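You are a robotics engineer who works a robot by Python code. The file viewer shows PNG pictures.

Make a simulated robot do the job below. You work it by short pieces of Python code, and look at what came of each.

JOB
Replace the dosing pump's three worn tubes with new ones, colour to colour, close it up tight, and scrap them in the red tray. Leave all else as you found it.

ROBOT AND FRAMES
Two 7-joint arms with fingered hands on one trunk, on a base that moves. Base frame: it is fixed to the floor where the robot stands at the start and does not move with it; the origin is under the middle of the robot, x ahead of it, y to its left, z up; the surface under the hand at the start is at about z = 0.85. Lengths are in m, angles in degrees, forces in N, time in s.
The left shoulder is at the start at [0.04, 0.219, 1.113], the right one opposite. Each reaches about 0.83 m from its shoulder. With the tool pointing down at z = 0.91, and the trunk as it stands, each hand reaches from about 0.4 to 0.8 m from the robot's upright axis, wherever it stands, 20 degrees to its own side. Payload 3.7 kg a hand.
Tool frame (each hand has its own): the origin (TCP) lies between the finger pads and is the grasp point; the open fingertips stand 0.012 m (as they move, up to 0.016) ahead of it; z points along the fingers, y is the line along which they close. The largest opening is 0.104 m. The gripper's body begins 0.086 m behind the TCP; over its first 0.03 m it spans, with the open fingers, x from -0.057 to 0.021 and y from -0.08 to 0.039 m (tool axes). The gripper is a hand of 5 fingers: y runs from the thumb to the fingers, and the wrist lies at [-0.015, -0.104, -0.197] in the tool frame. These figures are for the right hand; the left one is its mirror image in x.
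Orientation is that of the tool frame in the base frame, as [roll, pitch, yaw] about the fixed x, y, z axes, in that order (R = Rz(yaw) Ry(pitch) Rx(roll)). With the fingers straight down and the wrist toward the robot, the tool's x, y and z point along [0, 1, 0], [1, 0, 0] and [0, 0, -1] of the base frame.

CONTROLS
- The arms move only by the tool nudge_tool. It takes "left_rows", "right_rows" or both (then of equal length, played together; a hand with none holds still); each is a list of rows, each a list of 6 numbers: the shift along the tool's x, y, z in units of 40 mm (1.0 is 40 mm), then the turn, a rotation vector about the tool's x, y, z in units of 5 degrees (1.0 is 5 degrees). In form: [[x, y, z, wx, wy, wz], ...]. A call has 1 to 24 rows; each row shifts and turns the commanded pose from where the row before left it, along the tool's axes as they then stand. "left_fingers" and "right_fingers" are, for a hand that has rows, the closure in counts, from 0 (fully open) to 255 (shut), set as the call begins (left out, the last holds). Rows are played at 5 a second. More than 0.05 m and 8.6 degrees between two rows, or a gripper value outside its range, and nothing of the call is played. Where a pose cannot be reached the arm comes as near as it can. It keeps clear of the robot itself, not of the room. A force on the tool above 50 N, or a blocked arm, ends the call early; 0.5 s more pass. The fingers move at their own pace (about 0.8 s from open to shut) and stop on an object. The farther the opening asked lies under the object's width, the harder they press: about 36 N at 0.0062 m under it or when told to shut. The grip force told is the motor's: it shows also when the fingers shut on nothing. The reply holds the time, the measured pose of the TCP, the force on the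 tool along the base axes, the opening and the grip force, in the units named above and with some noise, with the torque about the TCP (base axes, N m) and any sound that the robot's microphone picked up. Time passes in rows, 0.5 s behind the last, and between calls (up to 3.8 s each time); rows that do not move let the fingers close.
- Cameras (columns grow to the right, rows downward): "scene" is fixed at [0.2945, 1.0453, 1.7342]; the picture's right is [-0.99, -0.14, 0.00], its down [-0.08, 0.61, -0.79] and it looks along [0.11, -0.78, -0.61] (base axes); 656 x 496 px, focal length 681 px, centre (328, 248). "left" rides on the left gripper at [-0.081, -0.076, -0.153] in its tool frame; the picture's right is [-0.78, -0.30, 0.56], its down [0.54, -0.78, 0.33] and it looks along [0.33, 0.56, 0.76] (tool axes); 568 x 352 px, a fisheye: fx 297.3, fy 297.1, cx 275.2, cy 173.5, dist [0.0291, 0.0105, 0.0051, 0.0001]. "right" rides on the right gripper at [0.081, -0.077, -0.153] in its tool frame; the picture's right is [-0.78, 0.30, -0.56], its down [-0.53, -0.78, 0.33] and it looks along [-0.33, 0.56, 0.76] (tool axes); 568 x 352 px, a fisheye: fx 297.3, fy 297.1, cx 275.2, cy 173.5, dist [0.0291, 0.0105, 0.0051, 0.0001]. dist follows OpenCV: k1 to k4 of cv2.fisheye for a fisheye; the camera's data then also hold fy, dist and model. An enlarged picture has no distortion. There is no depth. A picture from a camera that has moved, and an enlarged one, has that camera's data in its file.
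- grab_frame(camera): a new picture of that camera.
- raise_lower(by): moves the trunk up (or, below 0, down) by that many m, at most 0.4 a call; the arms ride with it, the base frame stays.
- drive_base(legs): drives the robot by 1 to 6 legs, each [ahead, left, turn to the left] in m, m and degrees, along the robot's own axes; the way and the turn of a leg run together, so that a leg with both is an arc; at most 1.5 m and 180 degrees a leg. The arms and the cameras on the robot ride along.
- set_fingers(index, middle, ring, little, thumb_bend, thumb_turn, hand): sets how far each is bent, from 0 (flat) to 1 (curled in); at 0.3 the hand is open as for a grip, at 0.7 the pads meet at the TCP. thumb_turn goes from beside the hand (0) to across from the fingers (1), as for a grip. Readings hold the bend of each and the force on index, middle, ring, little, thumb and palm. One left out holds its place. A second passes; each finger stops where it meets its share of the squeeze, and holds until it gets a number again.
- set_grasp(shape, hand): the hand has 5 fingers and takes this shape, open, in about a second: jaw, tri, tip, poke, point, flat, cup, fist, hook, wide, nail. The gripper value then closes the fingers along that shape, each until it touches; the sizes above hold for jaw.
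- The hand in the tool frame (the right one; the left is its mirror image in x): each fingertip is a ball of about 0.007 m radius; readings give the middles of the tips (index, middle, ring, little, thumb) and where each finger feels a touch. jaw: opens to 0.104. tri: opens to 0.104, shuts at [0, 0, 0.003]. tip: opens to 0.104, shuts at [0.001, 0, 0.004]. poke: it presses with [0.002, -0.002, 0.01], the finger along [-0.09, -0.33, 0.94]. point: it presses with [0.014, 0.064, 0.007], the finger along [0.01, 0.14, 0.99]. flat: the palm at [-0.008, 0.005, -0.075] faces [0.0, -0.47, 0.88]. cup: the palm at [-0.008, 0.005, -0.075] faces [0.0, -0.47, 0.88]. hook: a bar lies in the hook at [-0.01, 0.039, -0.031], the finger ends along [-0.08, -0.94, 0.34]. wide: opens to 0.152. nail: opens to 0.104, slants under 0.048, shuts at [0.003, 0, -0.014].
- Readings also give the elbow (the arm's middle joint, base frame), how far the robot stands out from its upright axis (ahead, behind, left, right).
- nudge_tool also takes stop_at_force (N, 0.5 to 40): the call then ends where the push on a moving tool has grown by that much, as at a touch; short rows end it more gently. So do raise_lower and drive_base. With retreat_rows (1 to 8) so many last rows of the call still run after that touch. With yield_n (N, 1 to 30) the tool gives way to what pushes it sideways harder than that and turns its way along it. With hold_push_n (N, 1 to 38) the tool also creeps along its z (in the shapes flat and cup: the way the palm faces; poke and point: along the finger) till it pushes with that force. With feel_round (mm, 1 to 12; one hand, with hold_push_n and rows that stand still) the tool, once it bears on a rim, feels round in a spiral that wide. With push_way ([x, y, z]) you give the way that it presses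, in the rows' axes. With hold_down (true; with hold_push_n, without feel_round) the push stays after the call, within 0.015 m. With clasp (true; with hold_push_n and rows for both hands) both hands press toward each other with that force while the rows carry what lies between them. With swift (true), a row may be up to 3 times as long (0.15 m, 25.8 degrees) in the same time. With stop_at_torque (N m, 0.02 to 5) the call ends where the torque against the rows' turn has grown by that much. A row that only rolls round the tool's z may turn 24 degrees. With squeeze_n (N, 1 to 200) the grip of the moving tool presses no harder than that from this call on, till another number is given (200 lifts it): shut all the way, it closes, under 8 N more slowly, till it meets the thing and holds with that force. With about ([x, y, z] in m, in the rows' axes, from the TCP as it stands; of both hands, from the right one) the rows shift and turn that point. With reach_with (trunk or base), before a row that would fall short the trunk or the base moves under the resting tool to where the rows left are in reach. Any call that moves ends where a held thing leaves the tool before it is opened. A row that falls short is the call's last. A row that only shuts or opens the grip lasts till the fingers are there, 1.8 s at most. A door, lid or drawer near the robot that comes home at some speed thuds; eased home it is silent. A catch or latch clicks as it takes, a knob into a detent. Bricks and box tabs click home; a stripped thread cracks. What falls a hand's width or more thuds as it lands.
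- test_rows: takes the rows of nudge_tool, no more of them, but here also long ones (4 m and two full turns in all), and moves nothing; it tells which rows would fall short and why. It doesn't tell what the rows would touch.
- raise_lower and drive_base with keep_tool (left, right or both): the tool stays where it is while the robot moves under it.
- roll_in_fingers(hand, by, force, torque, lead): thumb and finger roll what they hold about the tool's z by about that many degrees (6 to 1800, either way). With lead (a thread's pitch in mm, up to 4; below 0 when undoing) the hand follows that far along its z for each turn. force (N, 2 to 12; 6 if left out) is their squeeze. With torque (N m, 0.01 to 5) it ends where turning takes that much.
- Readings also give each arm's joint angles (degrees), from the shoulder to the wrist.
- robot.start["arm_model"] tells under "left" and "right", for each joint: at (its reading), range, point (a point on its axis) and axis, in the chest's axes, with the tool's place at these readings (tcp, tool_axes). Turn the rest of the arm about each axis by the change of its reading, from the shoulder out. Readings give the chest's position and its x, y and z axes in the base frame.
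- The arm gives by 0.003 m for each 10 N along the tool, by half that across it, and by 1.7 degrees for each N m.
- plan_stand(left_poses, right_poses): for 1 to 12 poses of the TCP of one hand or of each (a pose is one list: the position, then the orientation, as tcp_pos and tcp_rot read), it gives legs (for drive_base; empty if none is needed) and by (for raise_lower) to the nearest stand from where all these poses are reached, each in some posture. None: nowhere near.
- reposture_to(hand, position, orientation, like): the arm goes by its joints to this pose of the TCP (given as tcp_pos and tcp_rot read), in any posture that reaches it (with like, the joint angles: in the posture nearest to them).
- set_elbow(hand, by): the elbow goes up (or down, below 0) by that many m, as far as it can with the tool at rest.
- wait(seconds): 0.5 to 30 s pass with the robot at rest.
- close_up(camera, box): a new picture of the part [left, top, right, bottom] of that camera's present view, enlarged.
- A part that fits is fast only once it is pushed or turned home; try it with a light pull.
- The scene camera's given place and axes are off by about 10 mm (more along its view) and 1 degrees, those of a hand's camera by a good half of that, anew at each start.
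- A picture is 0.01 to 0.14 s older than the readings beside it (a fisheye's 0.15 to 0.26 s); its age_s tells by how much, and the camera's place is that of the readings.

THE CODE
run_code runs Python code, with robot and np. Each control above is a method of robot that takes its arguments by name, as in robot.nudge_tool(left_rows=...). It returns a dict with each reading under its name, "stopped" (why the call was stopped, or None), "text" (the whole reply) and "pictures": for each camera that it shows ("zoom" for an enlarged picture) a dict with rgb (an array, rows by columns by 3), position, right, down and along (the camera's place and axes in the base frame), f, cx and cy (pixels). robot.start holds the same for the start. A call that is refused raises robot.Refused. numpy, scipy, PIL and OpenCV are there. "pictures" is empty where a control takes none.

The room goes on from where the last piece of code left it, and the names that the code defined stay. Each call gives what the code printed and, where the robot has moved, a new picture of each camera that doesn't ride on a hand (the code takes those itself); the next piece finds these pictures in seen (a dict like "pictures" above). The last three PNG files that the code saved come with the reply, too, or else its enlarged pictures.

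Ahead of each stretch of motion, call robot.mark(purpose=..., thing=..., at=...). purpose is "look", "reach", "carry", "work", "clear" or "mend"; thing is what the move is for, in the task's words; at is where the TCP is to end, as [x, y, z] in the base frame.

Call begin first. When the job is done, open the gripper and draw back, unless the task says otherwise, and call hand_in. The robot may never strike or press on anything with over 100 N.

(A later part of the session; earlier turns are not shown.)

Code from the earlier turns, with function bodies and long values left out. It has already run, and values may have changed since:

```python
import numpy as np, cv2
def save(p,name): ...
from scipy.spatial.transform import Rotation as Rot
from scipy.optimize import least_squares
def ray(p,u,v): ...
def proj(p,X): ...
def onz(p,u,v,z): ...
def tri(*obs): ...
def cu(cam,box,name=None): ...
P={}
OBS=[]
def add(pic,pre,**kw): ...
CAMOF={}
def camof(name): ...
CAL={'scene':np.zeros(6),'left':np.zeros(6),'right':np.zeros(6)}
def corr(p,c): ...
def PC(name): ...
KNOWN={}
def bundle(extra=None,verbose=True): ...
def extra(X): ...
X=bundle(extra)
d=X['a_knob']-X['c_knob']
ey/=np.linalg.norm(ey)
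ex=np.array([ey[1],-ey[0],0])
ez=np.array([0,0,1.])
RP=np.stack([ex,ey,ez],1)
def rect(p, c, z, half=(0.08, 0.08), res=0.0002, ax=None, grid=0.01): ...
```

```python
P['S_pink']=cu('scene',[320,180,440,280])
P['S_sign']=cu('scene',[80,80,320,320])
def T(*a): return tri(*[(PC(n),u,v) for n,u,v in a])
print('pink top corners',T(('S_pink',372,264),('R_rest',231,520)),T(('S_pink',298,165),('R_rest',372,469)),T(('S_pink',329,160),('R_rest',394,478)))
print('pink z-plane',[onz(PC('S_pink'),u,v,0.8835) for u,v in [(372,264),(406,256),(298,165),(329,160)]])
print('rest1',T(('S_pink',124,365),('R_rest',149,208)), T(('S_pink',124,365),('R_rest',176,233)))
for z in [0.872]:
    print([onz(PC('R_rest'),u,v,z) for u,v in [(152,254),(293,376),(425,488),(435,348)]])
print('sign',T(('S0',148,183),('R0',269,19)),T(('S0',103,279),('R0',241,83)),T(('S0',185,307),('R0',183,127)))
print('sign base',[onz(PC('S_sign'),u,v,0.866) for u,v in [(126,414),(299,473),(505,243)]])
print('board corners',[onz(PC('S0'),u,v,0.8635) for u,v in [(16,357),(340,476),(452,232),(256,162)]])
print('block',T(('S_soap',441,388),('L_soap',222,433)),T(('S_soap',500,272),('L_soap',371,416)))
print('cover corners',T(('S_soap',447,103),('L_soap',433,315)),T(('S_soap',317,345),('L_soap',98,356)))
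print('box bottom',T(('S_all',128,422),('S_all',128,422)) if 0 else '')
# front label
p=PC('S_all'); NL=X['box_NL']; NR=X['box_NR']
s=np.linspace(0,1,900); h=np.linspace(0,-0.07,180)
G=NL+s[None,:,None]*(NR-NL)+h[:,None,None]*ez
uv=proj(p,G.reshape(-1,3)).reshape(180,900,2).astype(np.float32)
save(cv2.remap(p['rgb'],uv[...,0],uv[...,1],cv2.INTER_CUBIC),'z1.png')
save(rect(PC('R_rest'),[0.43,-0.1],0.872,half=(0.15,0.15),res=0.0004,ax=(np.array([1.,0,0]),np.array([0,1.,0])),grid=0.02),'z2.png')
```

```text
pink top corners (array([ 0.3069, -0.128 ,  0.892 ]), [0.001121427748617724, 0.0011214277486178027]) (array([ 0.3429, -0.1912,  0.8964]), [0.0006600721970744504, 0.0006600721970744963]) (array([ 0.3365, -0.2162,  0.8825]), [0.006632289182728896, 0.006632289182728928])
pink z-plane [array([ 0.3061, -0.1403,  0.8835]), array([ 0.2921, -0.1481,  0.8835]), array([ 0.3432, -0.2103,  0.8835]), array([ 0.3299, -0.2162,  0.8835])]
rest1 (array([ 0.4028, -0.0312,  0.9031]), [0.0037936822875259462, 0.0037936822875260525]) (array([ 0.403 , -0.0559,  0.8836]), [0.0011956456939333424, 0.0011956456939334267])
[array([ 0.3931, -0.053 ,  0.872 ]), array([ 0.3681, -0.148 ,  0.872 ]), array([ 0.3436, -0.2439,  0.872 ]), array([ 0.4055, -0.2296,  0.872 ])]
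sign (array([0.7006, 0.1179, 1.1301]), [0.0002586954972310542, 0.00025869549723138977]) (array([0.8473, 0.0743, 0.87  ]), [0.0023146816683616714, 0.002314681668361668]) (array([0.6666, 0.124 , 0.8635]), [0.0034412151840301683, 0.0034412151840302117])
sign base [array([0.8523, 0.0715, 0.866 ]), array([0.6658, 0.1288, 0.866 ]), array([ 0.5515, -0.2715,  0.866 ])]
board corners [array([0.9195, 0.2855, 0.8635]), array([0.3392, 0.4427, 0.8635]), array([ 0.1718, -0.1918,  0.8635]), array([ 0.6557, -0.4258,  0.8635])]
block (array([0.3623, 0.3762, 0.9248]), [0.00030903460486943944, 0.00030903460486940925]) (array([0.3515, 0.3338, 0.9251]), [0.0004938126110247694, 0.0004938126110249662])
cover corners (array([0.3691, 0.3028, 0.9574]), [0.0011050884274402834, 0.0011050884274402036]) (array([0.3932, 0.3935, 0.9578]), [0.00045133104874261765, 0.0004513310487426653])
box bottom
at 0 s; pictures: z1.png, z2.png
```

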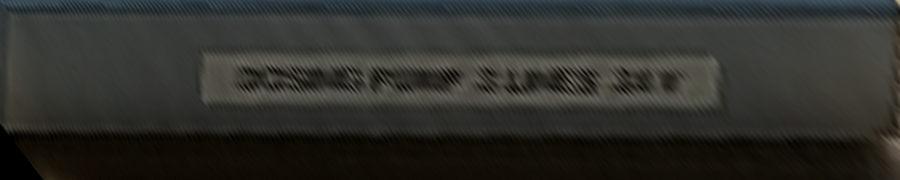

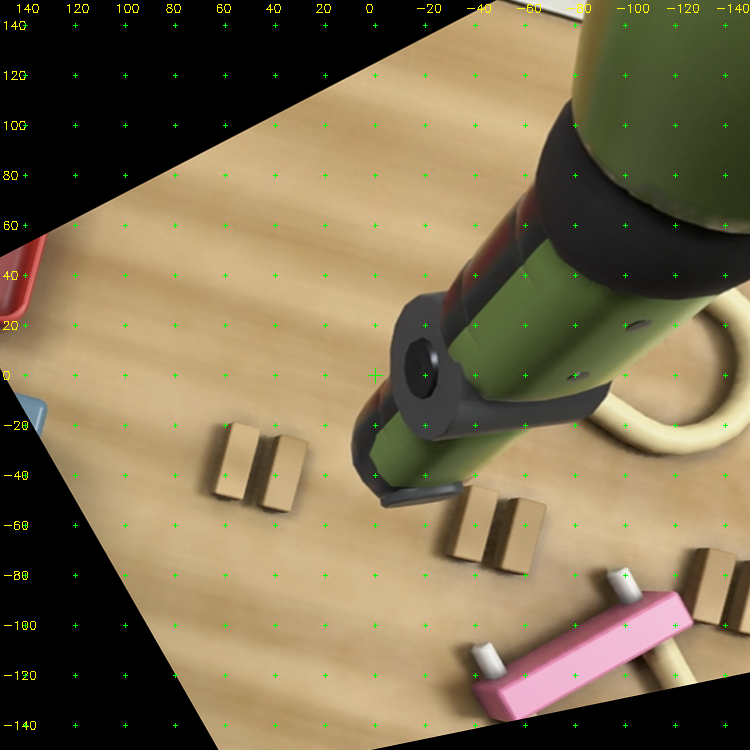

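```python
AM=robot.start['arm_model']
CH=np.array(robot.start['chest position']); CHR=np.array(robot.start['chest axes']).T
def fk(h,q,ch=None,chR=None,pts=False):
    m=AM[h]; R=np.eye(3); t=np.zeros(3); ch=CH if ch is None else ch; chR=CHR if chR is None else chR
    J=[]
    for i in range(7):
        a=np.array(m['axis'][i]);a=a/np.linalg.norm(a);p=np.array(m['point'][i])
        J.append(ch+chR@(R@p+t))
        Ri=Rot.from_rotvec(a*np.radians(q[i]-m['at'][i])).as_matrix()
        t=t+R@(p-Ri@p); R=R@Ri
    pos=ch+chR@(R@np.array(m['tcp'])+t); Rt=chR@R@np.array(m['tool_axes']).T
    return (pos,Rt,J) if pts else (pos,Rt)
def RT(yaw,tilt=0,lean=0):
    # tool y heading 'yaw' (deg), fingers down; tilt about tool y, lean about tool x
    y=np.array([np.cos(np.radians(yaw)),np.sin(np.radians(yaw)),0]); z=np.array([0,0,-1.]); x=np.cross(y,z)
    return np.stack([x,y,z],1)@Rot.from_euler('y',tilt,degrees=True).as_matrix()@Rot.from_euler('x',lean,degrees=True).as_matrix()
def rpy(R): return Rot.from_matrix(R).as_euler('xyz',degrees=True)
def Rof(r): return Rot.from_euler('xyz',r,degrees=True).as_matrix()
def ik_all(h,pos,R,n=30,ch=None,seed=0):
    rg=np.array(AM[h]['range']); rng=np.random.default_rng(seed); out=[]
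    for k in range(n):
        q0=rg[:,0]+(rg[:,1]-rg[:,0])*rng.uniform(.1,.9,7)
        def f(q):
            p,Rt=fk(h,q,ch); mid=(q-rg.mean(1))/(rg[:,1]-rg[:,0])*2
            return np.r_[(p-pos)*100,Rot.from_matrix(Rt@R.T).as_rotvec()*20,0.1*mid**4]
        s=least_squares(f,q0,bounds=(rg[:,0],rg[:,1]),max_nfev=60)
        if np.linalg.norm(s.fun[:6])<0.1 and not any(np.abs(s.x-o).max()<15 for o in out): out.append(s.x)
    return out
for h in ['left','right']:
    p,R,J=fk(h,robot.start[h+'_joint angles'],pts=True); print(p,rpy(R),J[3],J[5])
YP=-14.7
def pose(p,R): return [float(v) for v in list(p)+list(rpy(R))]
bar={k:X[k+'_knob']*[1,1,0]-0.0217*ex+[0,0,0.929] for k in 'abc'}
print(RT(90,20)[:,2],RT(-90,20)[:,2])
tests=[('right','pink',[0.318,-0.178,0.876],RT(-62,0)),('right','pink t',[0.318,-0.178,0.876],RT(-62,-20)),('right','b',bar['b'],RT(YP+90,0)),('right','b t',bar['b'],RT(YP+90,-20)),('right','c',bar['c'],RT(YP+90,0)),('right','c t',bar['c'],RT(YP+90,-20)),
 ('right','a t',bar['a'],RT(YP+90,-20)),('left','a t',bar['a'],RT(YP-90,20)),('left','c t',bar['c'],RT(YP-90,20)),('left','blue',[0.7265,0.221,0.876],RT(-80,20)),('right','blue',[0.7265,0.221,0.876],RT(100,-20))]
for h,n,p,R in tests:
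    print(h,n,robot.plan_stand(**{h+'_poses':[pose(p,R)]}).get('text'))
    for q in ik_all(h,np.array(p),R,n=8): print('    ',np.round(q),fk(h,q,pts=True)[2][3])
```

```text
[0.4129 0.3815 1.1691] [179.97     0.0393  90.1394] [0.0567 0.5014 1.2579] [0.3083 0.3964 1.3663]
[0.4225 0.0385 1.1862] [179.991   -0.0717  90.0383] [ 0.2897 -0.2581  1.3049] [0.318  0.0233 1.3834]
[-0.342   0.     -0.9397] [ 0.342   0.     -0.9397]
right pink legs: []
by: 0.0
     [ 117.   23. -126.  139.  -97.   92.   -9.] [ 0.31   -0.3297  1.2376]
right pink t legs: []
by: 0.0
     [ 117.   17. -127.  124.  -81.   94.  -29.] [ 0.3199 -0.2971  1.2403]
right b legs: []
by: 0.0
     [ 113.  -11. -109.   90.   96.  -33.   29.] [ 0.3243 -0.14    1.2292]
     [ 135.  -23. -129.   90.  -18.   12.  166.] [ 0.2494 -0.081   1.3074]
     [  99.   -8.  -96.   90.  -98.   49. -151.] [ 0.3474 -0.1564  1.1594]
right b t legs: []
by: 0.0
     [ 92. -13. -90.  97.  55. -69.  35.] [ 0.3443 -0.1306  1.1248]
     [ 104.  -14.  -99.   97. -118.   58. -138.] [ 0.3346 -0.1257  1.1843]
right c legs: []
by: 0.0
     [ 142.   -9. -133.  116.   50.    1.   92.] [ 0.2405 -0.1546  1.3504]
     [ 106.   11. -102.  116. -102.   44. -141.] [ 0.3438 -0.2579  1.1955]
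right c t legs: []
by: 0.0
     [ 109.    3. -102.  123.   56.  -60.   53.] [ 0.3415 -0.2166  1.2113]
     [  38.  -14.  -55.  123. -163.  112.  172.] [ 0.2339 -0.1268  0.8792]
     [ 114.    2. -106.  123. -123.   54. -123.] [ 0.3307 -0.2091  1.2394]
right a t legs: [[0.0, 0.075, 0.0]]
by: 0.0
left a t legs: []
by: 0.0
     [ 56.  89. -54. 107. -52.  73.  81.] [0.0633 0.536  1.1109]
     [ -7. 103.  -2. 107. -39.  63.  71.] [0.0678 0.5284 1.1802]
     [ 14.  87. -10. 107. -55.  76.  83.] [0.064  0.5355 1.0958]
     [ -22.  141.  -22.  107. -164.  -54. -157.] [0.1462 0.4259 1.3293]
left c t legs: []
by: 0.0
     [ 85.  70. -83. 139. -80.  52. 135.] [0.1671 0.51   1.1049]
     [-36. 126.  29. 139. -53.  22. 114.] [0.1669 0.4702 1.2601]
     [ 43.  58. -35. 139. -87.  75. 137.] [0.1727 0.4826 0.9955]
     [ -26.  146.   11.  139. -155.  -15. -141.] [0.1724 0.392  1.344 ]
left blue legs: [[0.15, 0.0, 0.0]]
by: 0.0
right blue legs: [[0.15, 0.15, 0.0], [0.0, 0.0, 15.0]]
by: 0.0
at 0 s; pictures: scene
```

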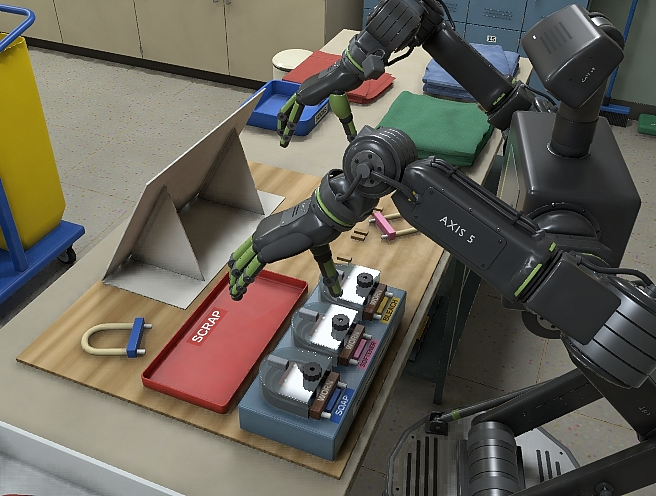

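```python
P['S_floor']=cu('scene',[330,250,656,496],'z1.png')
P['L_floor']=cu('left',[470,250,568,352],'z2.png')
P['R_floor']=cu('right',[0,270,90,352],'z3.png')
S=PC('S0')
print('table edge',[onz(S,u,v,0.85) for u,v in [(345,496),(420,330),(470,200),(532,62)]])
print('leg foot',onz(S,440,402,0))
print('base rim',[onz(S,u,v,0.2) for u,v in [(378,496),(385,450),(420,415),(520,420),(575,450)]])
print('bin',[onz(S,u,v,1.0) for u,v in [(0,425),(190,490)]], [onz(PC('L0'),u,v,1.0) for u,v in [(243,42),(262,340)]])
```

```text
table edge [array([0.329 , 0.4652, 0.85  ]), array([0.2314, 0.108 , 0.85  ]), array([ 0.1268, -0.3466,  0.85  ]), array([-0.1045, -1.2278,  0.85  ])]
leg foot [ 0.109  -0.4621  0.    ]
base rim [array([0.2819, 0.035 , 0.2   ]), array([ 0.2738, -0.1045,  0.2   ]), array([ 0.1845, -0.2346,  0.2   ]), array([-0.0919, -0.2554,  0.2   ]), array([-0.2286, -0.1741,  0.2   ])]
bin [array([0.7791, 0.5205, 1.    ]), array([0.5056, 0.5793, 1.    ])] [array([0.9107, 0.4058, 1.    ]), array([0.373 , 0.5442, 1.    ])]
at 0 s; pictures: z1.png, z2.png, z3.png
```

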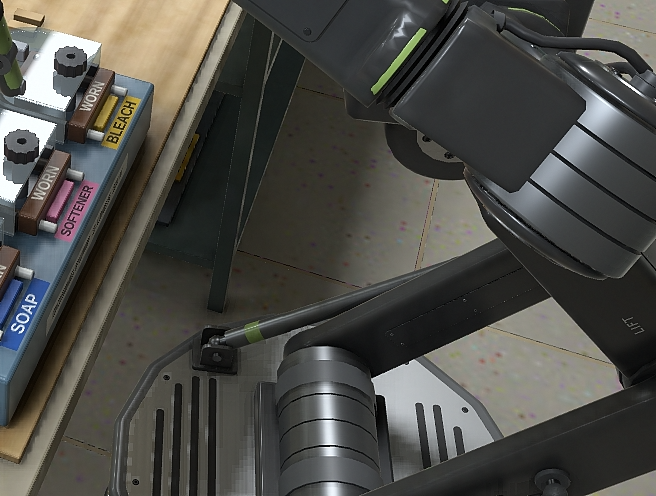

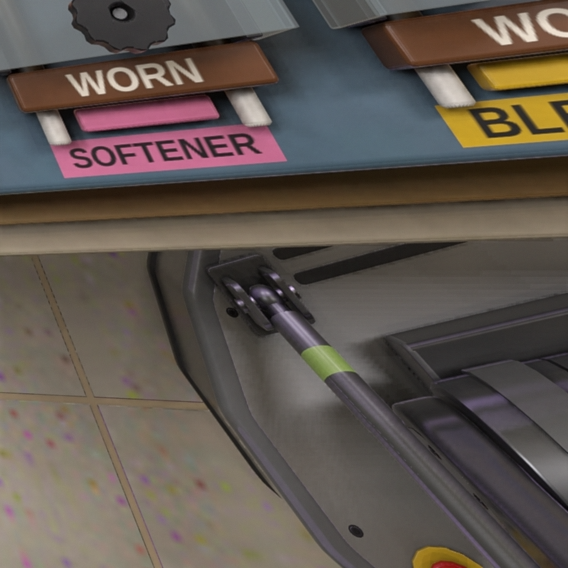

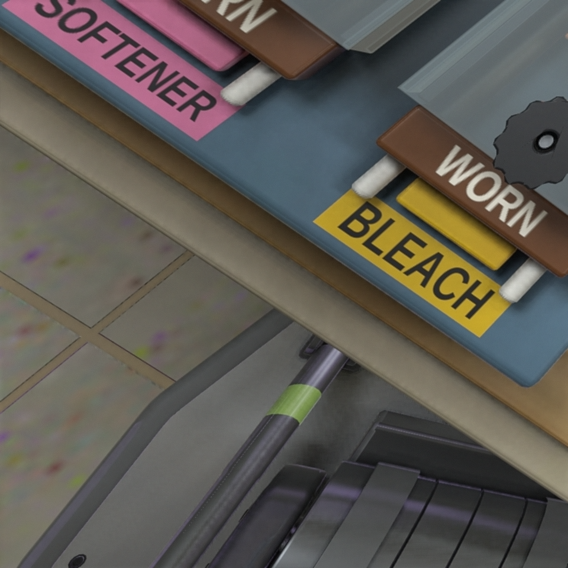

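```python
def ik(h,pos,R,q0,ch=None,chR=None,w=0.1):
    rg=np.array(AM[h]['range']); q0=np.clip(q0,rg[:,0]+1,rg[:,1]-1)
    def f(q):
        p,Rt=fk(h,q,ch,chR); mid=(q-rg.mean(1))/(rg[:,1]-rg[:,0])*2
        return np.r_[(p-pos)*300,Rot.from_matrix(Rt@R.T).as_rotvec()*40,w*mid**4,0.0005*(q-q0)]
    s=least_squares(f,q0,bounds=(rg[:,0],rg[:,1]),max_nfev=60)
    return s.x,np.linalg.norm(s.fun[:3])/300,np.min(np.minimum(s.x-rg[:,0],rg[:,1]-s.x))
knob={k:X[k+'_knob']*[1,1,0]+[0,0,0.969] for k in 'abc'}
hand_={k:X[k+'_knob']*[1,1,0]+0.052*ex+[0,0,0.966] for k in 'abc'}
qR=np.array([110,5,-100,105,-105,70,-110.]); qRp=np.array([117,17,-127,124,-81,94,-29.]); qL=np.array([14,87,-10,107,125,-76,-97.])
def evalstand(dx,dy,hd,dz):
    Rz=Rot.from_euler('z',hd,degrees=True).as_matrix(); ch=CH+[dx,dy,dz]; chR=Rz@CHR
    L=[('right','knob a',knob['a'],RT(YP+70),qR),('right','knob c',knob['c'],RT(YP+70),qR),('right','hand a',hand_['a'],RT(YP+90),qR),('right','bar b',bar['b'],RT(YP+90,-25),qR),('right','bar c',bar['c'],RT(YP+90,-25),qR),
       ('right','pink',[0.318,-0.178,0.876],RT(-62,-25),qRp),('right','yellow',[0.47,-0.17,0.876],RT(-45,-25),qRp),
       ('left','bar a',bar['a'],RT(YP-90,25),qL),('left','bar c',bar['c'],RT(YP-90,25),qL),('left','blue',[0.7265,0.221,0.876],RT(-80,25),qL),('left','hand b',hand_['b'],RT(YP-90),qL)]
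    print('stand',dx,dy,hd,dz)
    for h,n,p,R,q0 in L:
        q,e,m=ik(h,np.array(p),R,q0,ch,chR); print('  %s %-7s err %.0f mm margin %.0f'%(h[0],n,e*1000,m),np.round(q))
evalstand(0,0,0,0)
evalstand(0.04,0.12,0,0)
evalstand(0.03,0.2,-8,0)
```

```text
stand 0 0 0 0
  r knob a  err 11 mm margin 0 [  97.  -23.  -90.   66. -107.   53. -139.]
  r knob c  err 0 mm margin 28 [ 108.   10.  -95.  116. -107.   59. -120.]
  r hand a  err 9 mm margin 0 [  96.  -23.  -91.   54.  -91.   49. -172.]
  r bar b   err 0 mm margin 8 [ 105.  -15. -100.   98. -122.   61. -136.]
  r bar c   err 0 mm margin 20 [ 111.    0. -103.  124. -127.   63. -124.]
  r pink    err 0 mm margin 19 [ 116.   15. -128.  120.  -77.   96.  -34.]
  r yellow  err 0 mm margin 19 [ 109.   14. -126.   94.  -95.   96.  -69.]
  l bar a   err 0 mm margin 31 [  29.   95.  -32.  110.  133.  -66. -106.]
  l bar c   err 0 mm margin 2 [ 40.  61. -34. 142.  89. -70. -44.]
  l blue    err 0 mm margin 14 [ 80.  14. -46.  16.  85. -66. -99.]
  l hand b  err 0 mm margin 23 [ 73.  56. -57.  98. 116. -92. -60.]
stand 0.04 0.12 0 0
  r knob a  err 0 mm margin 16 [ 106.   -7.  -94.   95. -105.   59. -125.]
  r knob c  err 0 mm margin 5 [ 107.   34.  -93.  139. -107.   61. -121.]
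  r hand a  err 0 mm margin 5 [  97.   -3.  -89.   83.  -91.   55. -167.]
  r bar b   err 0 mm margin 17 [ 111.    1. -103.  127. -128.   65. -122.]
  r bar c   err 8 mm margin 0 [ 121.   16. -110.  144. -125.   57. -119.]
  r pink    err 0 mm margin 7 [ 118.   42. -134.  137.  -94.  102.  -38.]
  r yellow  err 0 mm margin 17 [ 111.   37. -127.  112. -108.   98.  -71.]
  l bar a   err 0 mm margin 12 [ 10.  81.  -5. 132. 111. -63. -74.]
  l bar c   err 4 mm margin 0 [ 89.  41. -88. 144.  71. -53.  -4.]
  l blue    err 0 mm margin 40 [ 69.  17. -51.  53.  74. -62. -67.]
  l hand b  err 0 mm margin 32 [ 74.  45. -60. 111. 110. -83. -40.]
stand 0.03 0.2 -8 0
  r knob a  err 0 mm margin 22 [ 106.   -1.  -94.  102. -102.   55. -132.]
  r knob c  err 0 mm margin 7 [ 105.   44.  -93.  137.  -98.   56. -144.]
  r hand a  err 2 mm margin 0 [  96.    2.  -87.   90.  -90.   56. -172.]
  r bar b   err 0 mm margin 10 [ 111.   11. -105.  134. -130.   57. -130.]
  r bar c   err 10 mm margin 0 [ 123.   33. -118.  144. -120.   41. -144.]
  r pink    err 0 mm margin 11 [ 116.   50. -132.  129. -107.  104.  -59.]
  r yellow  err 0 mm margin 21 [ 107.   39. -123.  103. -116.   94.  -87.]
  l bar a   err 0 mm margin 2 [ 18.  79. -13. 142.  98. -59. -53.]
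  l bar c   err 0 mm margin 2 [ 63.  25. -66. 142.  55. -82.   0.]
  l blue    err 0 mm margin 42 [ 67.  19. -49.  58.  66. -61. -56.]
  l hand b  err 0 mm margin 31 [ 74.  42. -59. 113. 103. -80. -28.]
at 0 s; pictures: none, as the robot has not moved
```

```python
robot.mark(purpose='reach',thing='thumb nut of the soap head',at=[float(v) for v in knob['a']])
r=robot.set_grasp(shape='tip',hand='left'); print(r['text'])
cu('scene',[210,170,380,320],'z1.png')
P['L1']=robot.grab_frame(camera='left')['pictures']['left']; save(P['L1'],'z2.png')
```

```text
clock: 0.9
left_tcp_pos: [0.4153, 0.3835, 1.1684]
left_tcp_rot: [-179.8, 0.1, 90.1]
left_contact_force: [0.0, 0.4, 0.5]
left_moment: [0.0, 0.02, 0.02]
left_opening: 0.1033
left_grasp_force: 0.1
left_shape: tip
left_bend: [0.31, 0.9, 0.92, 0.92, 0.3, 0.97]
left_finger forces: [0.1, 0.0, 0.0, 0.0, 0.1, 0.1]
left_fingertips: [[-0.0012, 0.0578, 0.0029], [0.0088, -0.0038, -0.0427], [0.0247, -0.0078, -0.0493], [0.0361, -0.0091, -0.0551], [0.0002, -0.0593, 0.0024]]
left_joint angles: [0.1, 115.4, 29.6, 103.4, 107.7, -76.1, 25.4]
left_elbow: [0.0563, 0.5008, 1.2581]
right_tcp_pos: [0.4231, 0.0408, 1.1858]
right_tcp_rot: [-179.9, 0.0, 90.0]
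right_contact_force: [-0.2, 0.0, -0.2]
right_moment: [-0.01, 0.0, 0.0]
right_opening: 0.1036
right_grasp_force: 0.0
right_shape: jaw
right_bend: [0.3, 0.3, 0.3, 0.3, 0.3, 0.97]
right_finger forces: [0.0, 0.0, 0.0, 0.0, 0.0, 0.0]
right_fingertips: [[0.0061, 0.0574, 0.0035], [-0.0109, 0.0585, 0.0043], [-0.0276, 0.0591, -0.0002], [-0.0434, 0.0563, -0.019], [0.0001, -0.0582, 0.0022]]
right_joint angles: [126.9, 10.6, -81.0, 90.5, -90.0, 99.0, -100.1]
right_elbow: [0.29, -0.2593, 1.3051]
trunk travel left (down, up): [-0.35, 0.121]
robot x, y, heading: [0.0015, -0.0007, -0.1]
stands out: [0.5, 0.374, 0.579, 0.316]
chest position: [0.0002, 0.0021, 1.1124]
chest axes: [[1.0, 0.0, -0.0009], [0.0, 1.0, -0.0019], [0.0009, 0.0019, 1.0]]
at 1 s; pictures: scene, z1.png, z2.png
```

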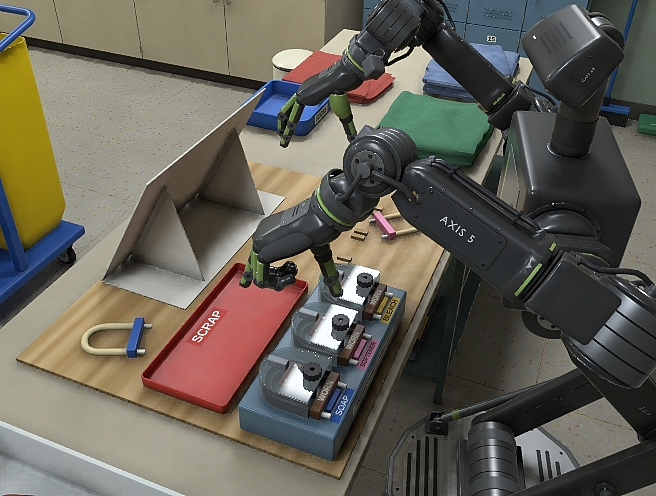

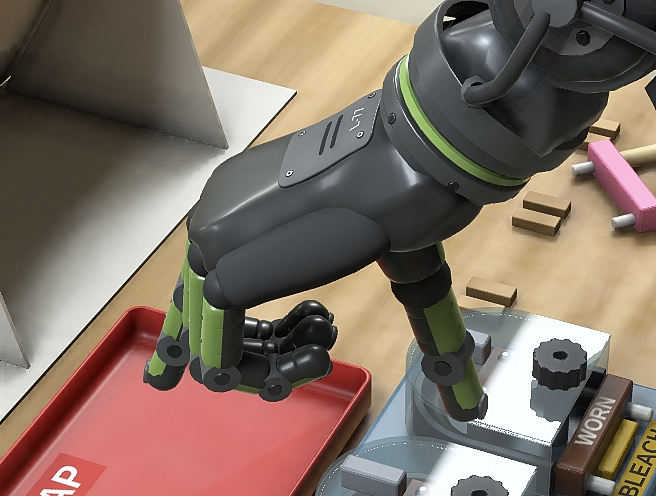

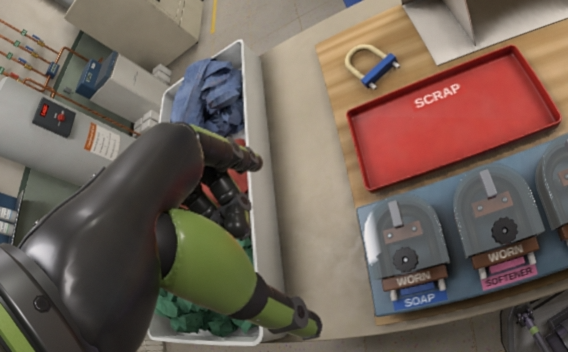

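```python
ST=r
def tcp(h,s=None):
    s=ST if s is None else s
    return np.array(s[h+'_tcp_pos']),Rof(s[h+'_tcp_rot'])
def tips(h,s=None):
    s=ST if s is None else s
    p,R=tcp(h,s); return p+np.array(s[h+'_fingertips'])@R.T
def C(p,cam): return corr(p,CAL[cam])
def circ(p,pts,rad=0.007,col=(255,0,0),im=None):
    im=p['rgb'].copy() if im is None else im
    for Xp in pts:
        v=Xp-p['position']; v/=np.linalg.norm(v); a=np.cross(v,[0.3,0.2,1]);a/=np.linalg.norm(a);b=np.cross(v,a)
        t=np.linspace(0,2*np.pi,40); uv=proj(p,Xp+rad*(np.cos(t)[:,None]*a+np.sin(t)[:,None]*b))
        cv2.polylines(im,[np.round(uv*8).astype(np.int32)],True,col,1,cv2.LINE_AA,3)
    return im
def zoomat(cam,Xp,half,base=None):
    base=robot.grab_frame(camera=cam)['pictures'][cam]
    u,v=proj(C(base,cam),Xp)[0]; H,W=base['rgb'].shape[:2]
    hv=half*(496/656) if cam=='scene' else half
    box=[max(0,u-half),max(0,v-hv),min(W,u+half),min(H,v+hv)]
    return cu(cam,box)
tl=tips('left'); tr=tips('right')
ims=[]
for cam,Xp in [('left',tl[0]),('left',tl[4]),('right',tr[0]),('right',tr[4])]:
    p=C(zoomat(cam,Xp,40),cam); im=circ(p,tl if cam=='left' else tr); ims.append(cv2.resize(im,(480,480)))
save(np.vstack([np.hstack(ims[:2]),np.hstack(ims[2:])]),'z1.png')
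p=C(cu('scene',[230,220,360,320]),'scene'); save(circ(p,tl),'z2.png')
p=C(cu('scene',[260,75,380,165]),'scene'); save(circ(p,tr),'z3.png')
```

```text
at 1 s; pictures: z1.png, z2.png, z3.png
```

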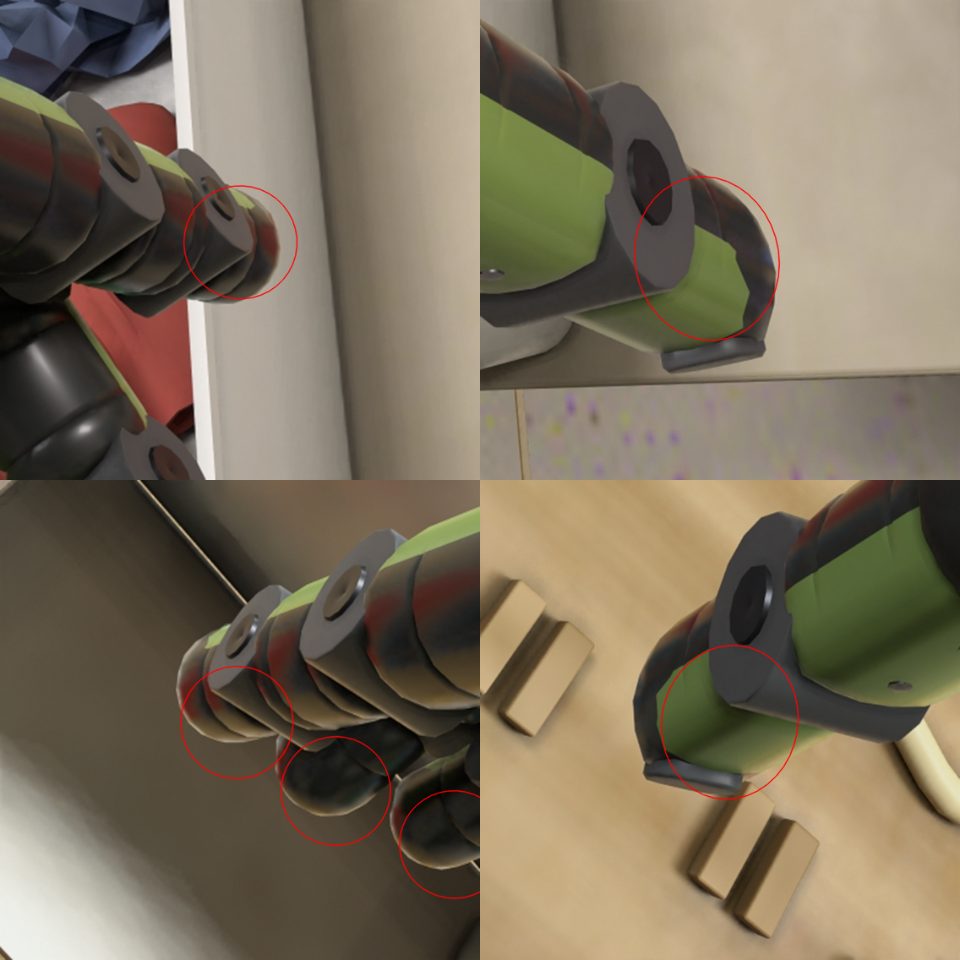

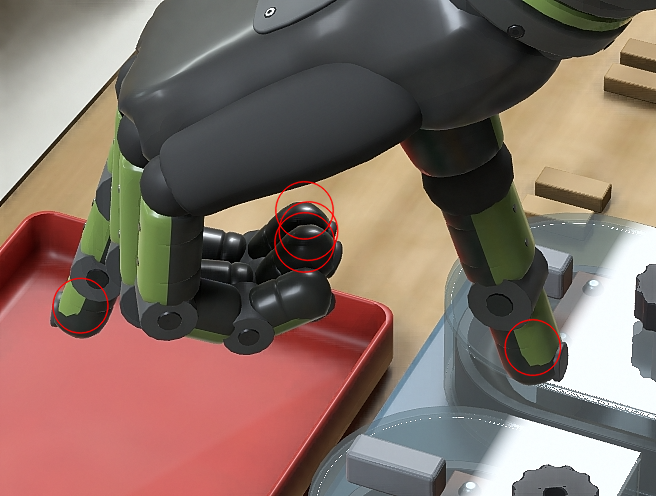

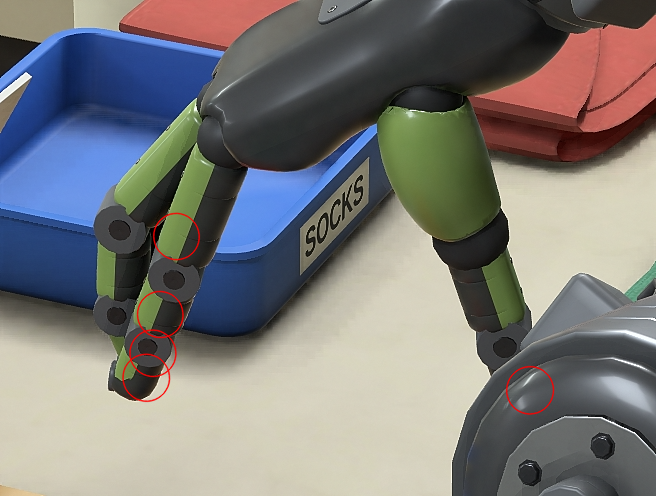

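```python
from scipy.spatial.transform import Slerp
from scipy.ndimage import gaussian_filter1d
def path(h,wps,v=0.036,w=7.5,blend=0.5,start=None,n=None,ease=True):
    p0,R0=tcp(h) if start is None else start
    ps=[np.array(p0,float)]+[np.array(p,float) for p,_ in wps]; Rs=[R0]+[R for _,R in wps]
    L=[max(np.linalg.norm(ps[i+1]-ps[i])/v,np.degrees(np.linalg.norm(Rot.from_matrix(Rs[i].T@Rs[i+1]).as_rotvec()))/w,1e-3) for i in range(len(wps))]
    s=np.r_[0,np.cumsum(L)]; tt=np.linspace(0,s[-1],600)
    Pp=np.stack([np.interp(tt,s,[p[k] for p in ps]) for k in range(3)],1)
    Q=Slerp(s,Rot.from_matrix(np.array(Rs)))(np.clip(tt,0,s[-1])).as_quat()
    for i in range(1,len(Q)):
        if Q[i]@Q[i-1]<0: Q[i]*=-1
    if blend and len(wps)>1:
        sg=blend/(s[-1]/599); k=min(int(4*sg)+1,599)
        def sm(A):
            B=np.vstack([2*A[0]-A[k:0:-1],A,2*A[-1]-A[-2:-k-2:-1]]); B=gaussian_filter1d(B,sg,axis=0,radius=k)[k:-k]; return B
        Pp=sm(Pp); Q=sm(Q)
    Q/=np.linalg.norm(Q,axis=1)[:,None]
    if n is None: n=int(np.ceil(s[-1]))+(2 if ease and s[-1]>1.0 else 0)
    sp=np.ones(n)
    if ease and n>=3:
        sp[0]=0.45; sp[-1]=0.3
        if n>=5: sp[1]=0.9; sp[-2]=0.7
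    u=np.r_[0,np.cumsum(sp)]/sp.sum(); idx=u*599
    Pi=np.stack([np.interp(idx,np.arange(600),Pp[:,k]) for k in range(3)],1)
    Ri=Rot.from_quat(np.stack([np.interp(idx,np.arange(600),Q[:,k]) for k in range(4)],1)).as_matrix()
    Pi[0]=ps[0];Pi[-1]=ps[-1];Ri[0]=Rs[0];Ri[-1]=Rs[-1]
    rows=[[float(x) for x in np.r_[Ri[i].T@(Pi[i+1]-Pi[i])/0.04,np.degrees(Rot.from_matrix(Ri[i].T@Ri[i+1]).as_rotvec())/5]] for i in range(n)]
    return rows
def brief(r,hs=('left','right')):
    if r.get('stopped'): print('STOPPED:',r['stopped'])
    known=('left_','right_','clock','trunk','robot x','stands','chest')
    for l in r['text'].split('\n'):
        if not l.startswith(known): print('>>',l)
    for h in hs:
        print('t=%.1f'%r['clock'],h,r[h+'_tcp_pos'],r[h+'_tcp_rot'],'F',r[h+'_contact_force'],'M',r[h+'_moment'],'open',r[h+'_opening'],'grip',r[h+'_grasp_force'],'ff',r[h+'_finger forces'],'q',np.round(r[h+'_joint angles']),'chest z',r['chest position'][2])
def nudge(quiet=False,**kw):
    global ST
    r=robot.nudge_tool(**kw); ST=r
    if not quiet: brief(r,[h for h in ('left','right') if kw.get(h+'_rows')])
    return r
def go(h,wps,fingers=None,test=True,v=0.036,w=7.5,blend=0.5,n=None,ease=True,start=None,**kw):
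    rows=path(h,wps,v=v,w=w,blend=blend,n=n,ease=ease,start=start)
    a={h+'_rows':rows}
    if fingers is not None: a[h+'_fingers']=int(fingers)
    return nudge(**a,**kw)
def test(h,wps,**kw):
    rows=path(h,wps,**kw); r=robot.test_rows(**{h+'_rows':rows}); print(len(rows),'rows:',r['text']); return rows
def mark(purpose,thing,at): robot.mark(purpose=purpose,thing=thing,at=[round(float(v),4) for v in at])
g=robot.grab_frame(camera='left'); print(g.keys(),g['text'][:600])
RL=RT(YP-90)
wp=[(knob['a']+[0,0,0.06],RL)]
rows=test('left',wp)
```

```text
dict_keys(['stopped', 'text', 'taken', 'pictures']) taken
16 rows: every row is in reach
left fingertips at the last pose, as now bent (base frame): [[0.377, 0.288, 1.026], [0.402, 0.345, 1.072], [0.418, 0.345, 1.08], [0.429, 0.343, 1.085], [0.407, 0.401, 1.028]]
at 1 s; pictures: scene
```

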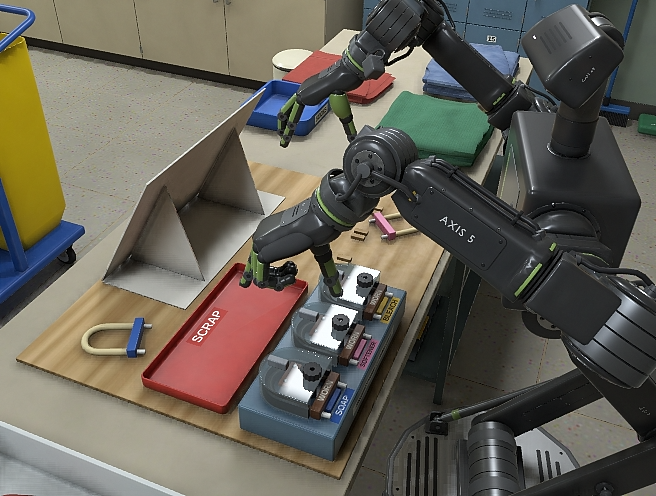

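```python
k=568/480
for nm,cam,Xp,uv in [('Lf_i','left',tl[0],(224,246)),('Lf_t','left',tl[4],(703-480,256)),('Rf_i','right',tr[0],(233,688-480)),('Rf_t','right',tr[4],(705-480,703-480))]:
    P[nm]=zoomat(cam,Xp,40); KNOWN[nm]=Xp; OBS.append((nm,nm,uv[0]*k,uv[1]*k))
for nm,j,uv in [('Rf_m',1,(331,762-480)),('Rf_r',2,(447,815-480))]:
    KNOWN[nm]=tr[j]; OBS.append(('Rf_i',nm,uv[0]*k,uv[1]*k))
P['Sf_l']=cu('scene',[230,220,360,320]); P['Sf_r']=cu('scene',[260,75,380,165])
KNOWN['Sl_i']=tl[0]; OBS.append(('Sf_l','Sl_i',78,311)); KNOWN['Sl_t']=tl[4]; OBS.append(('Sf_l','Sl_t',532,355))
KNOWN['Sr_i']=tr[0]; OBS.append(('Sf_r','Sr_i',136,378))
X=bundle(extra)
print([X[k+'_knob'] for k in 'abc'])
mark('reach','thumb nut of the soap head',X['a_knob']-[0,0,0.0035])
r=go('left',[(X['a_knob']+[0,0,0.055],RL)],fingers=135)
print(r['left_fingertips'],r['left_bend'], r['pictures'].keys())
P['L2']=robot.grab_frame(camera='left')['pictures']['left']; save(P['L2'],'z1.png')
P['L2a']=zoomat('left',X['a_knob']+[0,0,-0.02],90); save(P['L2a'],'z2.png')
```

```text
{'scene': array([ 0.0108, -0.0028,  0.0205,  0.0127,  0.0116,  0.0001]), 'left': array([ 0.0001, -0.0027,  0.0012,  0.0015, -0.0033,  0.0078]), 'right': array([ 0.0001,  0.0022, -0.0007, -0.0025, -0.0021,  0.0077])}
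rms 0.0007563991213332123 [('L_soft', 'b_bFL', np.float64(1.3)), ('L_all', 'c_pinL', np.float64(4.3)), ('L0', 'tray_FL', np.float64(1.7)), ('L0', 'tray_FR', np.float64(2.5)), ('L0', 'tray_NR', np.float64(1.5)), ('R0', 'tray_NL', np.float64(2.5)), ('R0', 'tray_FR', np.float64(2.6)), ('S0', 'tray_NR', np.float64(1.5)), ('Rf_i', 'Rf_i', np.float64(1.2)), ('Rf_t', 'Rf_t', np.float64(1.9))]
[array([0.3929, 0.3428, 0.9761]), array([0.3633, 0.2326, 0.9761]), array([0.334 , 0.1224, 0.9763])]
>> left joints allow a turn about the tool's z of: [100.0, -240.0]
t=5.3 left [0.3914, 0.3416, 1.032] [-179.9, -0.2, -14.7] F [0.1, 0.7, 0.3] M [0.02, -0.02, -0.02] open 0.0492 grip 0.1 ff [0.0, 0.1, 0.0, 0.0, 0.1, 0.1] q [-38. 116.  41.  89. 147. -89. -89.] chest z 1.1124
[[0.0004, 0.0318, 0.0048], [0.0093, -0.0036, -0.0472], [0.0246, -0.0078, -0.0552], [0.0356, -0.0078, -0.0619], [0.0003, -0.033, 0.0029]] [0.51, 0.93, 0.95, 0.96, 0.52, 1.0] dict_keys([])
at 5 s; pictures: scene, z1.png, z2.png
```

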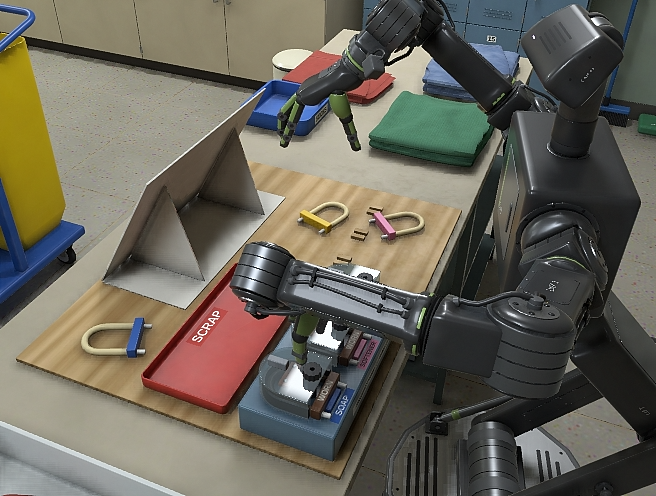

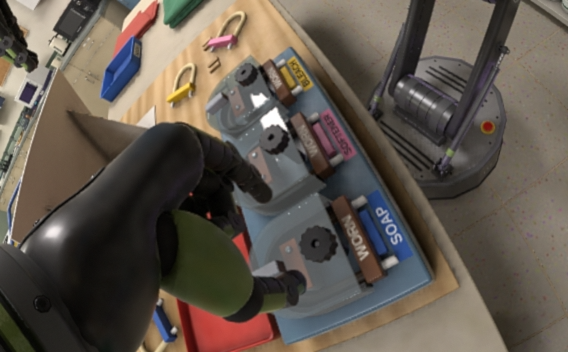

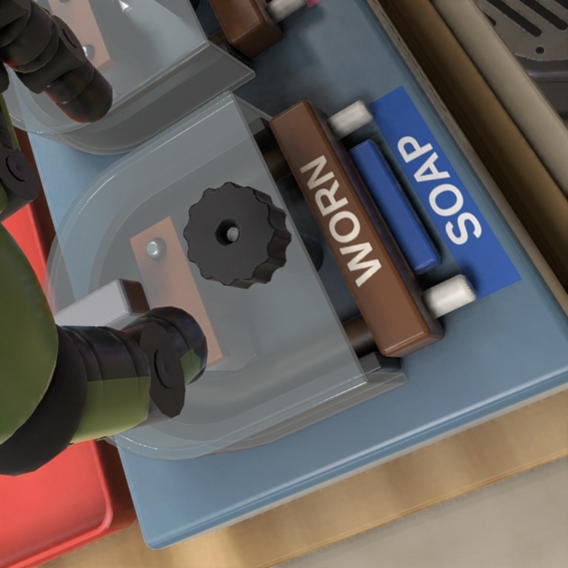

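```python
add('L2a','a_',knob=(228,231),pinR=(155,248),bFR=(270,122),bNR=(306,100),bFL=(389,357),bNL=(432,333),lNR=(403,86),lNL=(521,280),hNR=(119,279))
add('L2a','box_',FL=(150,549))
P['L2b']=cu('left',[220,50,360,190],'z1.png')
P['L2c']=cu('left',[155,5,260,110],'z2.png')
P['S_new']=cu('scene',[290,180,430,286],'z3.png')
```

```text
at 5 s; pictures: z1.png, z2.png, z3.png
```

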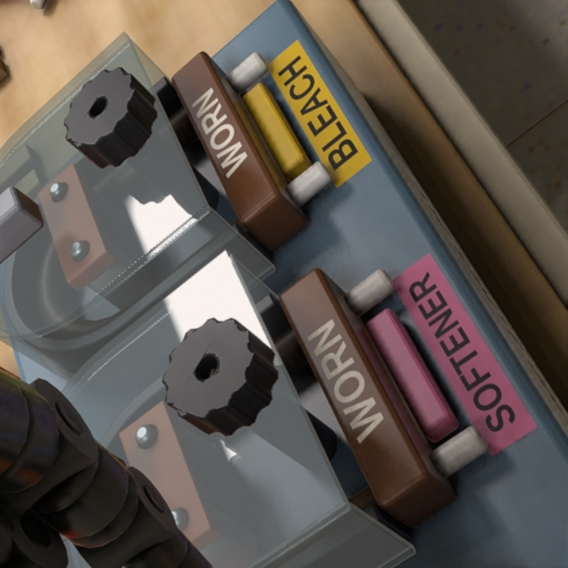

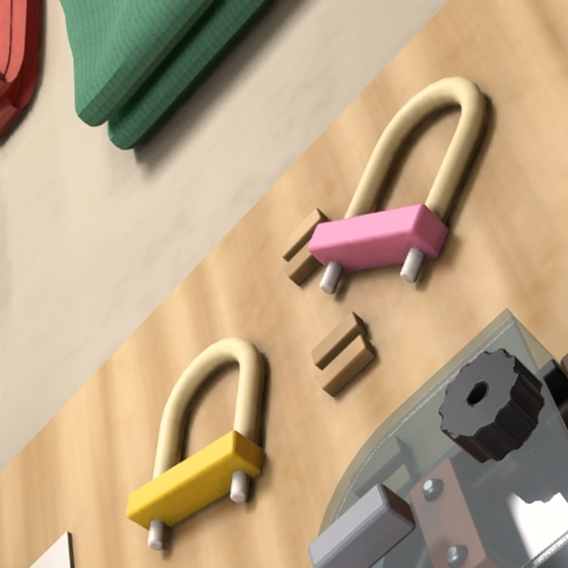

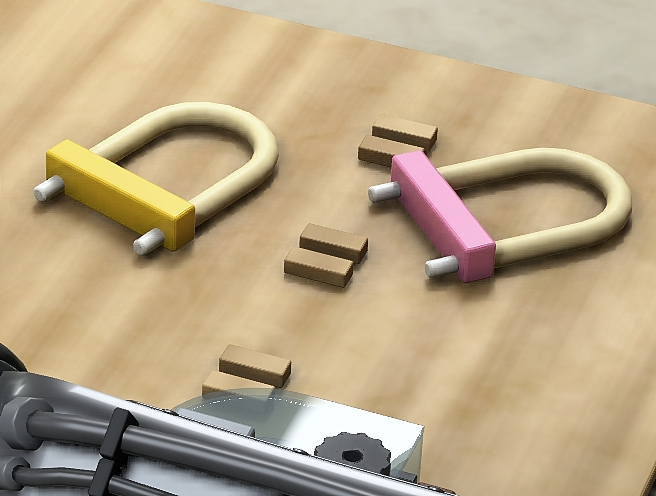

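```python
add('L2b','c_',knob=(98,106),pinR=(58,191),pinL=(79,250),bFR=(171,77),bNR=(203,51),bFL=(242,222),bNL=(281,192),lNR=(298,40),lNL=(372,160))
add('L2b','b_',knob=(207,367),pinR=(145,436),bFR=(279,293),bNR=(319,267),bFL=(382,504),bNL=(426,473),lNR=(431,253),lNL=(537,426))
add('S_new','yel_',tipL=(39,194),tipR=(140,245),bFR=(195,206),bFL=(66,140))
add('S_new','pink_',tipL=(371,194),tipR=(429,269),bFR=(495,243),bFL=(423,152),bNR=(465,249))
add('L2c','yel_',tipL=(155,543),tipR=(238,494),bFR=(235,430),bFL=(129,495))
add('L2c','pink_',tipL=(328,286),tipR=(410,275),bFR=(423,204),bFL=(316,226))
add('R_rest','pink_',tipL=(360,443),tipR=(250,483))
OBS[:]=[o for o in OBS if not (o[0]=='L_all' and o[1]=='c_pinL')]
X=bundle(extra)
for k in sorted(X):
    if k[1]!='_' or 'knob' in k: print(k,X[k])
p=PC('L2a'); save(circ(p,tips('left')),'z1.png')
save(rect(PC('S_new'),[0.39,-0.17],0.8835,half=(0.17,0.15),res=0.0004,ax=(np.array([1.,0,0]),np.array([0,1.,0])),grid=0.02),'z2.png')
```

```text
{'scene': array([ 0.0044, -0.007 ,  0.0254,  0.0096,  0.0189, -0.0083]), 'left': array([-0.0012, -0.0045,  0.002 , -0.0062,  0.005 ,  0.0131]), 'right': array([ 0.0004, -0.0003, -0.0004, -0.0134, -0.0071,  0.0043])}
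rms 0.0007090639021541227 [('S_soft', 'b_bFL', np.float64(1.3)), ('S_soft', 'b_bNL', np.float64(1.4)), ('R_bl', 'c_bFR', np.float64(1.5)), ('L0', 'tray_FL', np.float64(1.5)), ('L0', 'tray_NL', np.float64(1.3)), ('L0', 'tray_FR', np.float64(2.6)), ('L0', 'tray_NR', np.float64(1.6)), ('R0', 'tray_NL', np.float64(2.1)), ('R0', 'tray_FR', np.float64(2.7)), ('S0', 'tray_NR', np.float64(2.0)), ('Rf_i', 'Rf_i', np.float64(1.2)), ('Rf_t', 'Rf_t', np.float64(2.2)), ('Sf_l', 'Sl_i', np.float64(1.5)), ('Sf_l', 'Sl_t', np.float64(1.3)), ('L2b', 'b_bFL', np.float64(1.4)), ('L2b', 'b_bNL', np.float64(1.6)), ('S_new', 'pink_bFL', np.float64(1.6)), ('L2c', 'pink_bFL', np.float64(1.7))]
Lf_i [0.4731 0.3824 1.1653]
Lf_t [0.356  0.3836 1.1662]
Rf_i [0.4805 0.0469 1.1822]
Rf_m [0.4816 0.0299 1.1814]
Rf_r [0.4822 0.0132 1.1859]
Rf_t [0.3649 0.0409 1.1837]
Sl_i [0.4731 0.3824 1.1653]
Sl_t [0.356  0.3836 1.1662]
Sr_i [0.4805 0.0469 1.1822]
a_knob [0.3906 0.3425 0.9785]
b_knob [0.3611 0.2327 0.9786]
blue_bFL [0.7202 0.2579 0.8814]
blue_bFR [0.7335 0.1791 0.8807]
blue_bNL [0.7054 0.2558 0.8817]
blue_bNR [0.7186 0.1768 0.8808]
blue_tipL [0.6936 0.2449 0.8687]
blue_tipR [0.7034 0.1831 0.8685]
box_FL [0.4971 0.378  0.92  ]
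box_FR [0.4051 0.0401 0.9206]
box_NL [0.3482 0.4179 0.9208]
box_NR [0.2581 0.0796 0.9204]
c_knob [0.3317 0.123  0.9789]
pink_bFL [ 0.3243 -0.2174  0.8837]
pink_bFR [ 0.2857 -0.1567  0.8788]
pink_tipL [ 0.3441 -0.1997  0.8693]
pink_tipR [ 0.3138 -0.1453  0.8688]
tray_FL [0.6742 0.3151 0.8841]
tray_FR [0.5908 0.0033 0.8844]
tray_NL [0.5273 0.3562 0.8841]
tray_NR [0.4418 0.0453 0.8844]
yel_bFL [ 0.4889 -0.1995  0.8848]
yel_bFR [ 0.4233 -0.1597  0.8821]
yel_tipL [ 0.497  -0.1732  0.8717]
yel_tipR [ 0.4458 -0.1432  0.8695]
at 5 s; pictures: z1.png, z2.png
```

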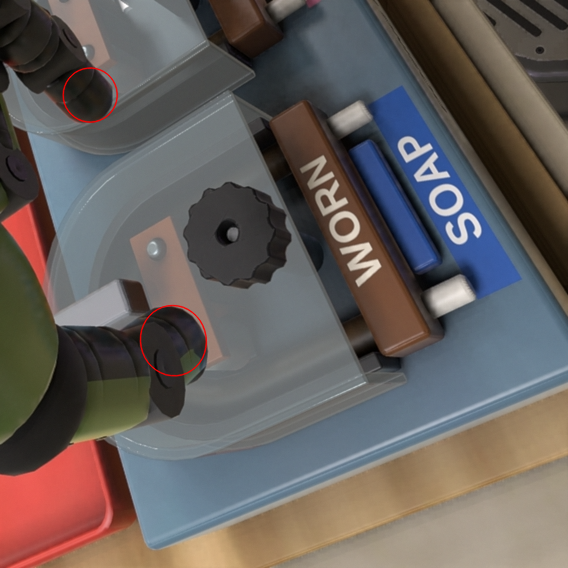

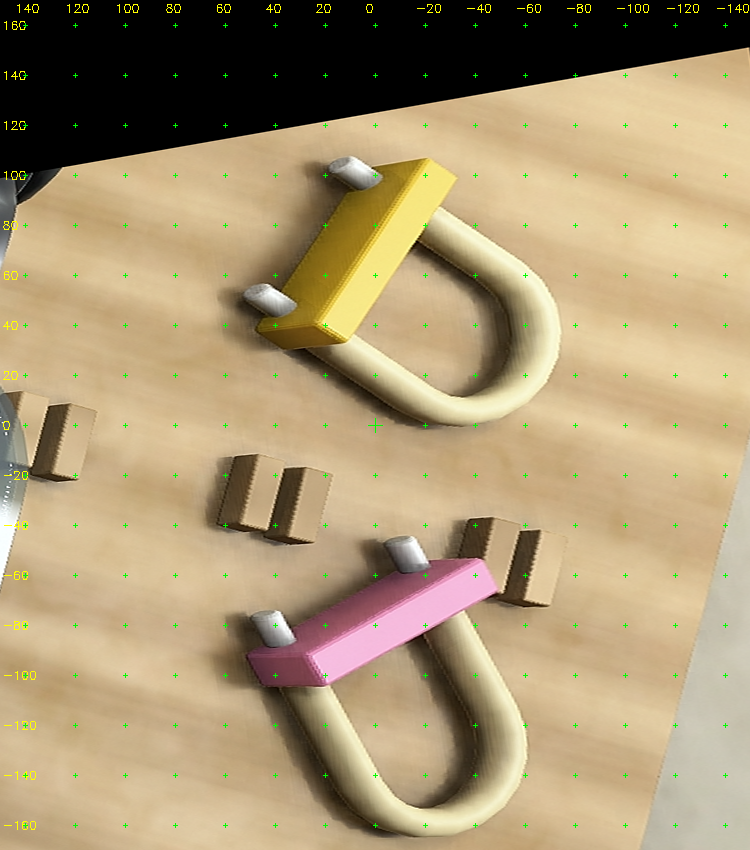

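```python
tgt=X['a_knob']+[0,0,-0.0025]
mark('reach','thumb nut of the soap head',tgt)
r=go('left',[(tgt,RL)],fingers=150,v=0.02)
P['L3a']=zoomat('left',X['a_knob']+[0,0,-0.01],70); 
save(circ(PC('L3a'),tips('left')),'z1.png')
P['S3']=cu('scene',[265,335,365,411]); save(circ(PC('S3'),tips('left')),'z2.png')
print(r['left_fingertips'], proj(PC('L3a'),X['a_knob']))
```

```text
>> left joints allow a turn about the tool's z of: [100.0, -240.0]
t=6.6 left [0.3906, 0.3422, 0.9755] [-179.9, -0.2, -14.7] F [0.0, 0.3, -0.1] M [0.0, 0.04, -0.03] open 0.0411 grip 0.0 ff [0.0, 0.0, 0.1, 0.0, 0.0, 0.1] q [-43. 113.  39.  93. 144. -83. -92.] chest z 1.1125
[[0.0002, 0.0283, 0.0043], [0.0093, -0.0036, -0.0472], [0.0246, -0.0078, -0.0552], [0.0355, -0.008, -0.0615], [-0.0004, -0.0288, 0.0031]] [[246.9125 257.3157]]
at 7 s; pictures: scene, z1.png, z2.png
```

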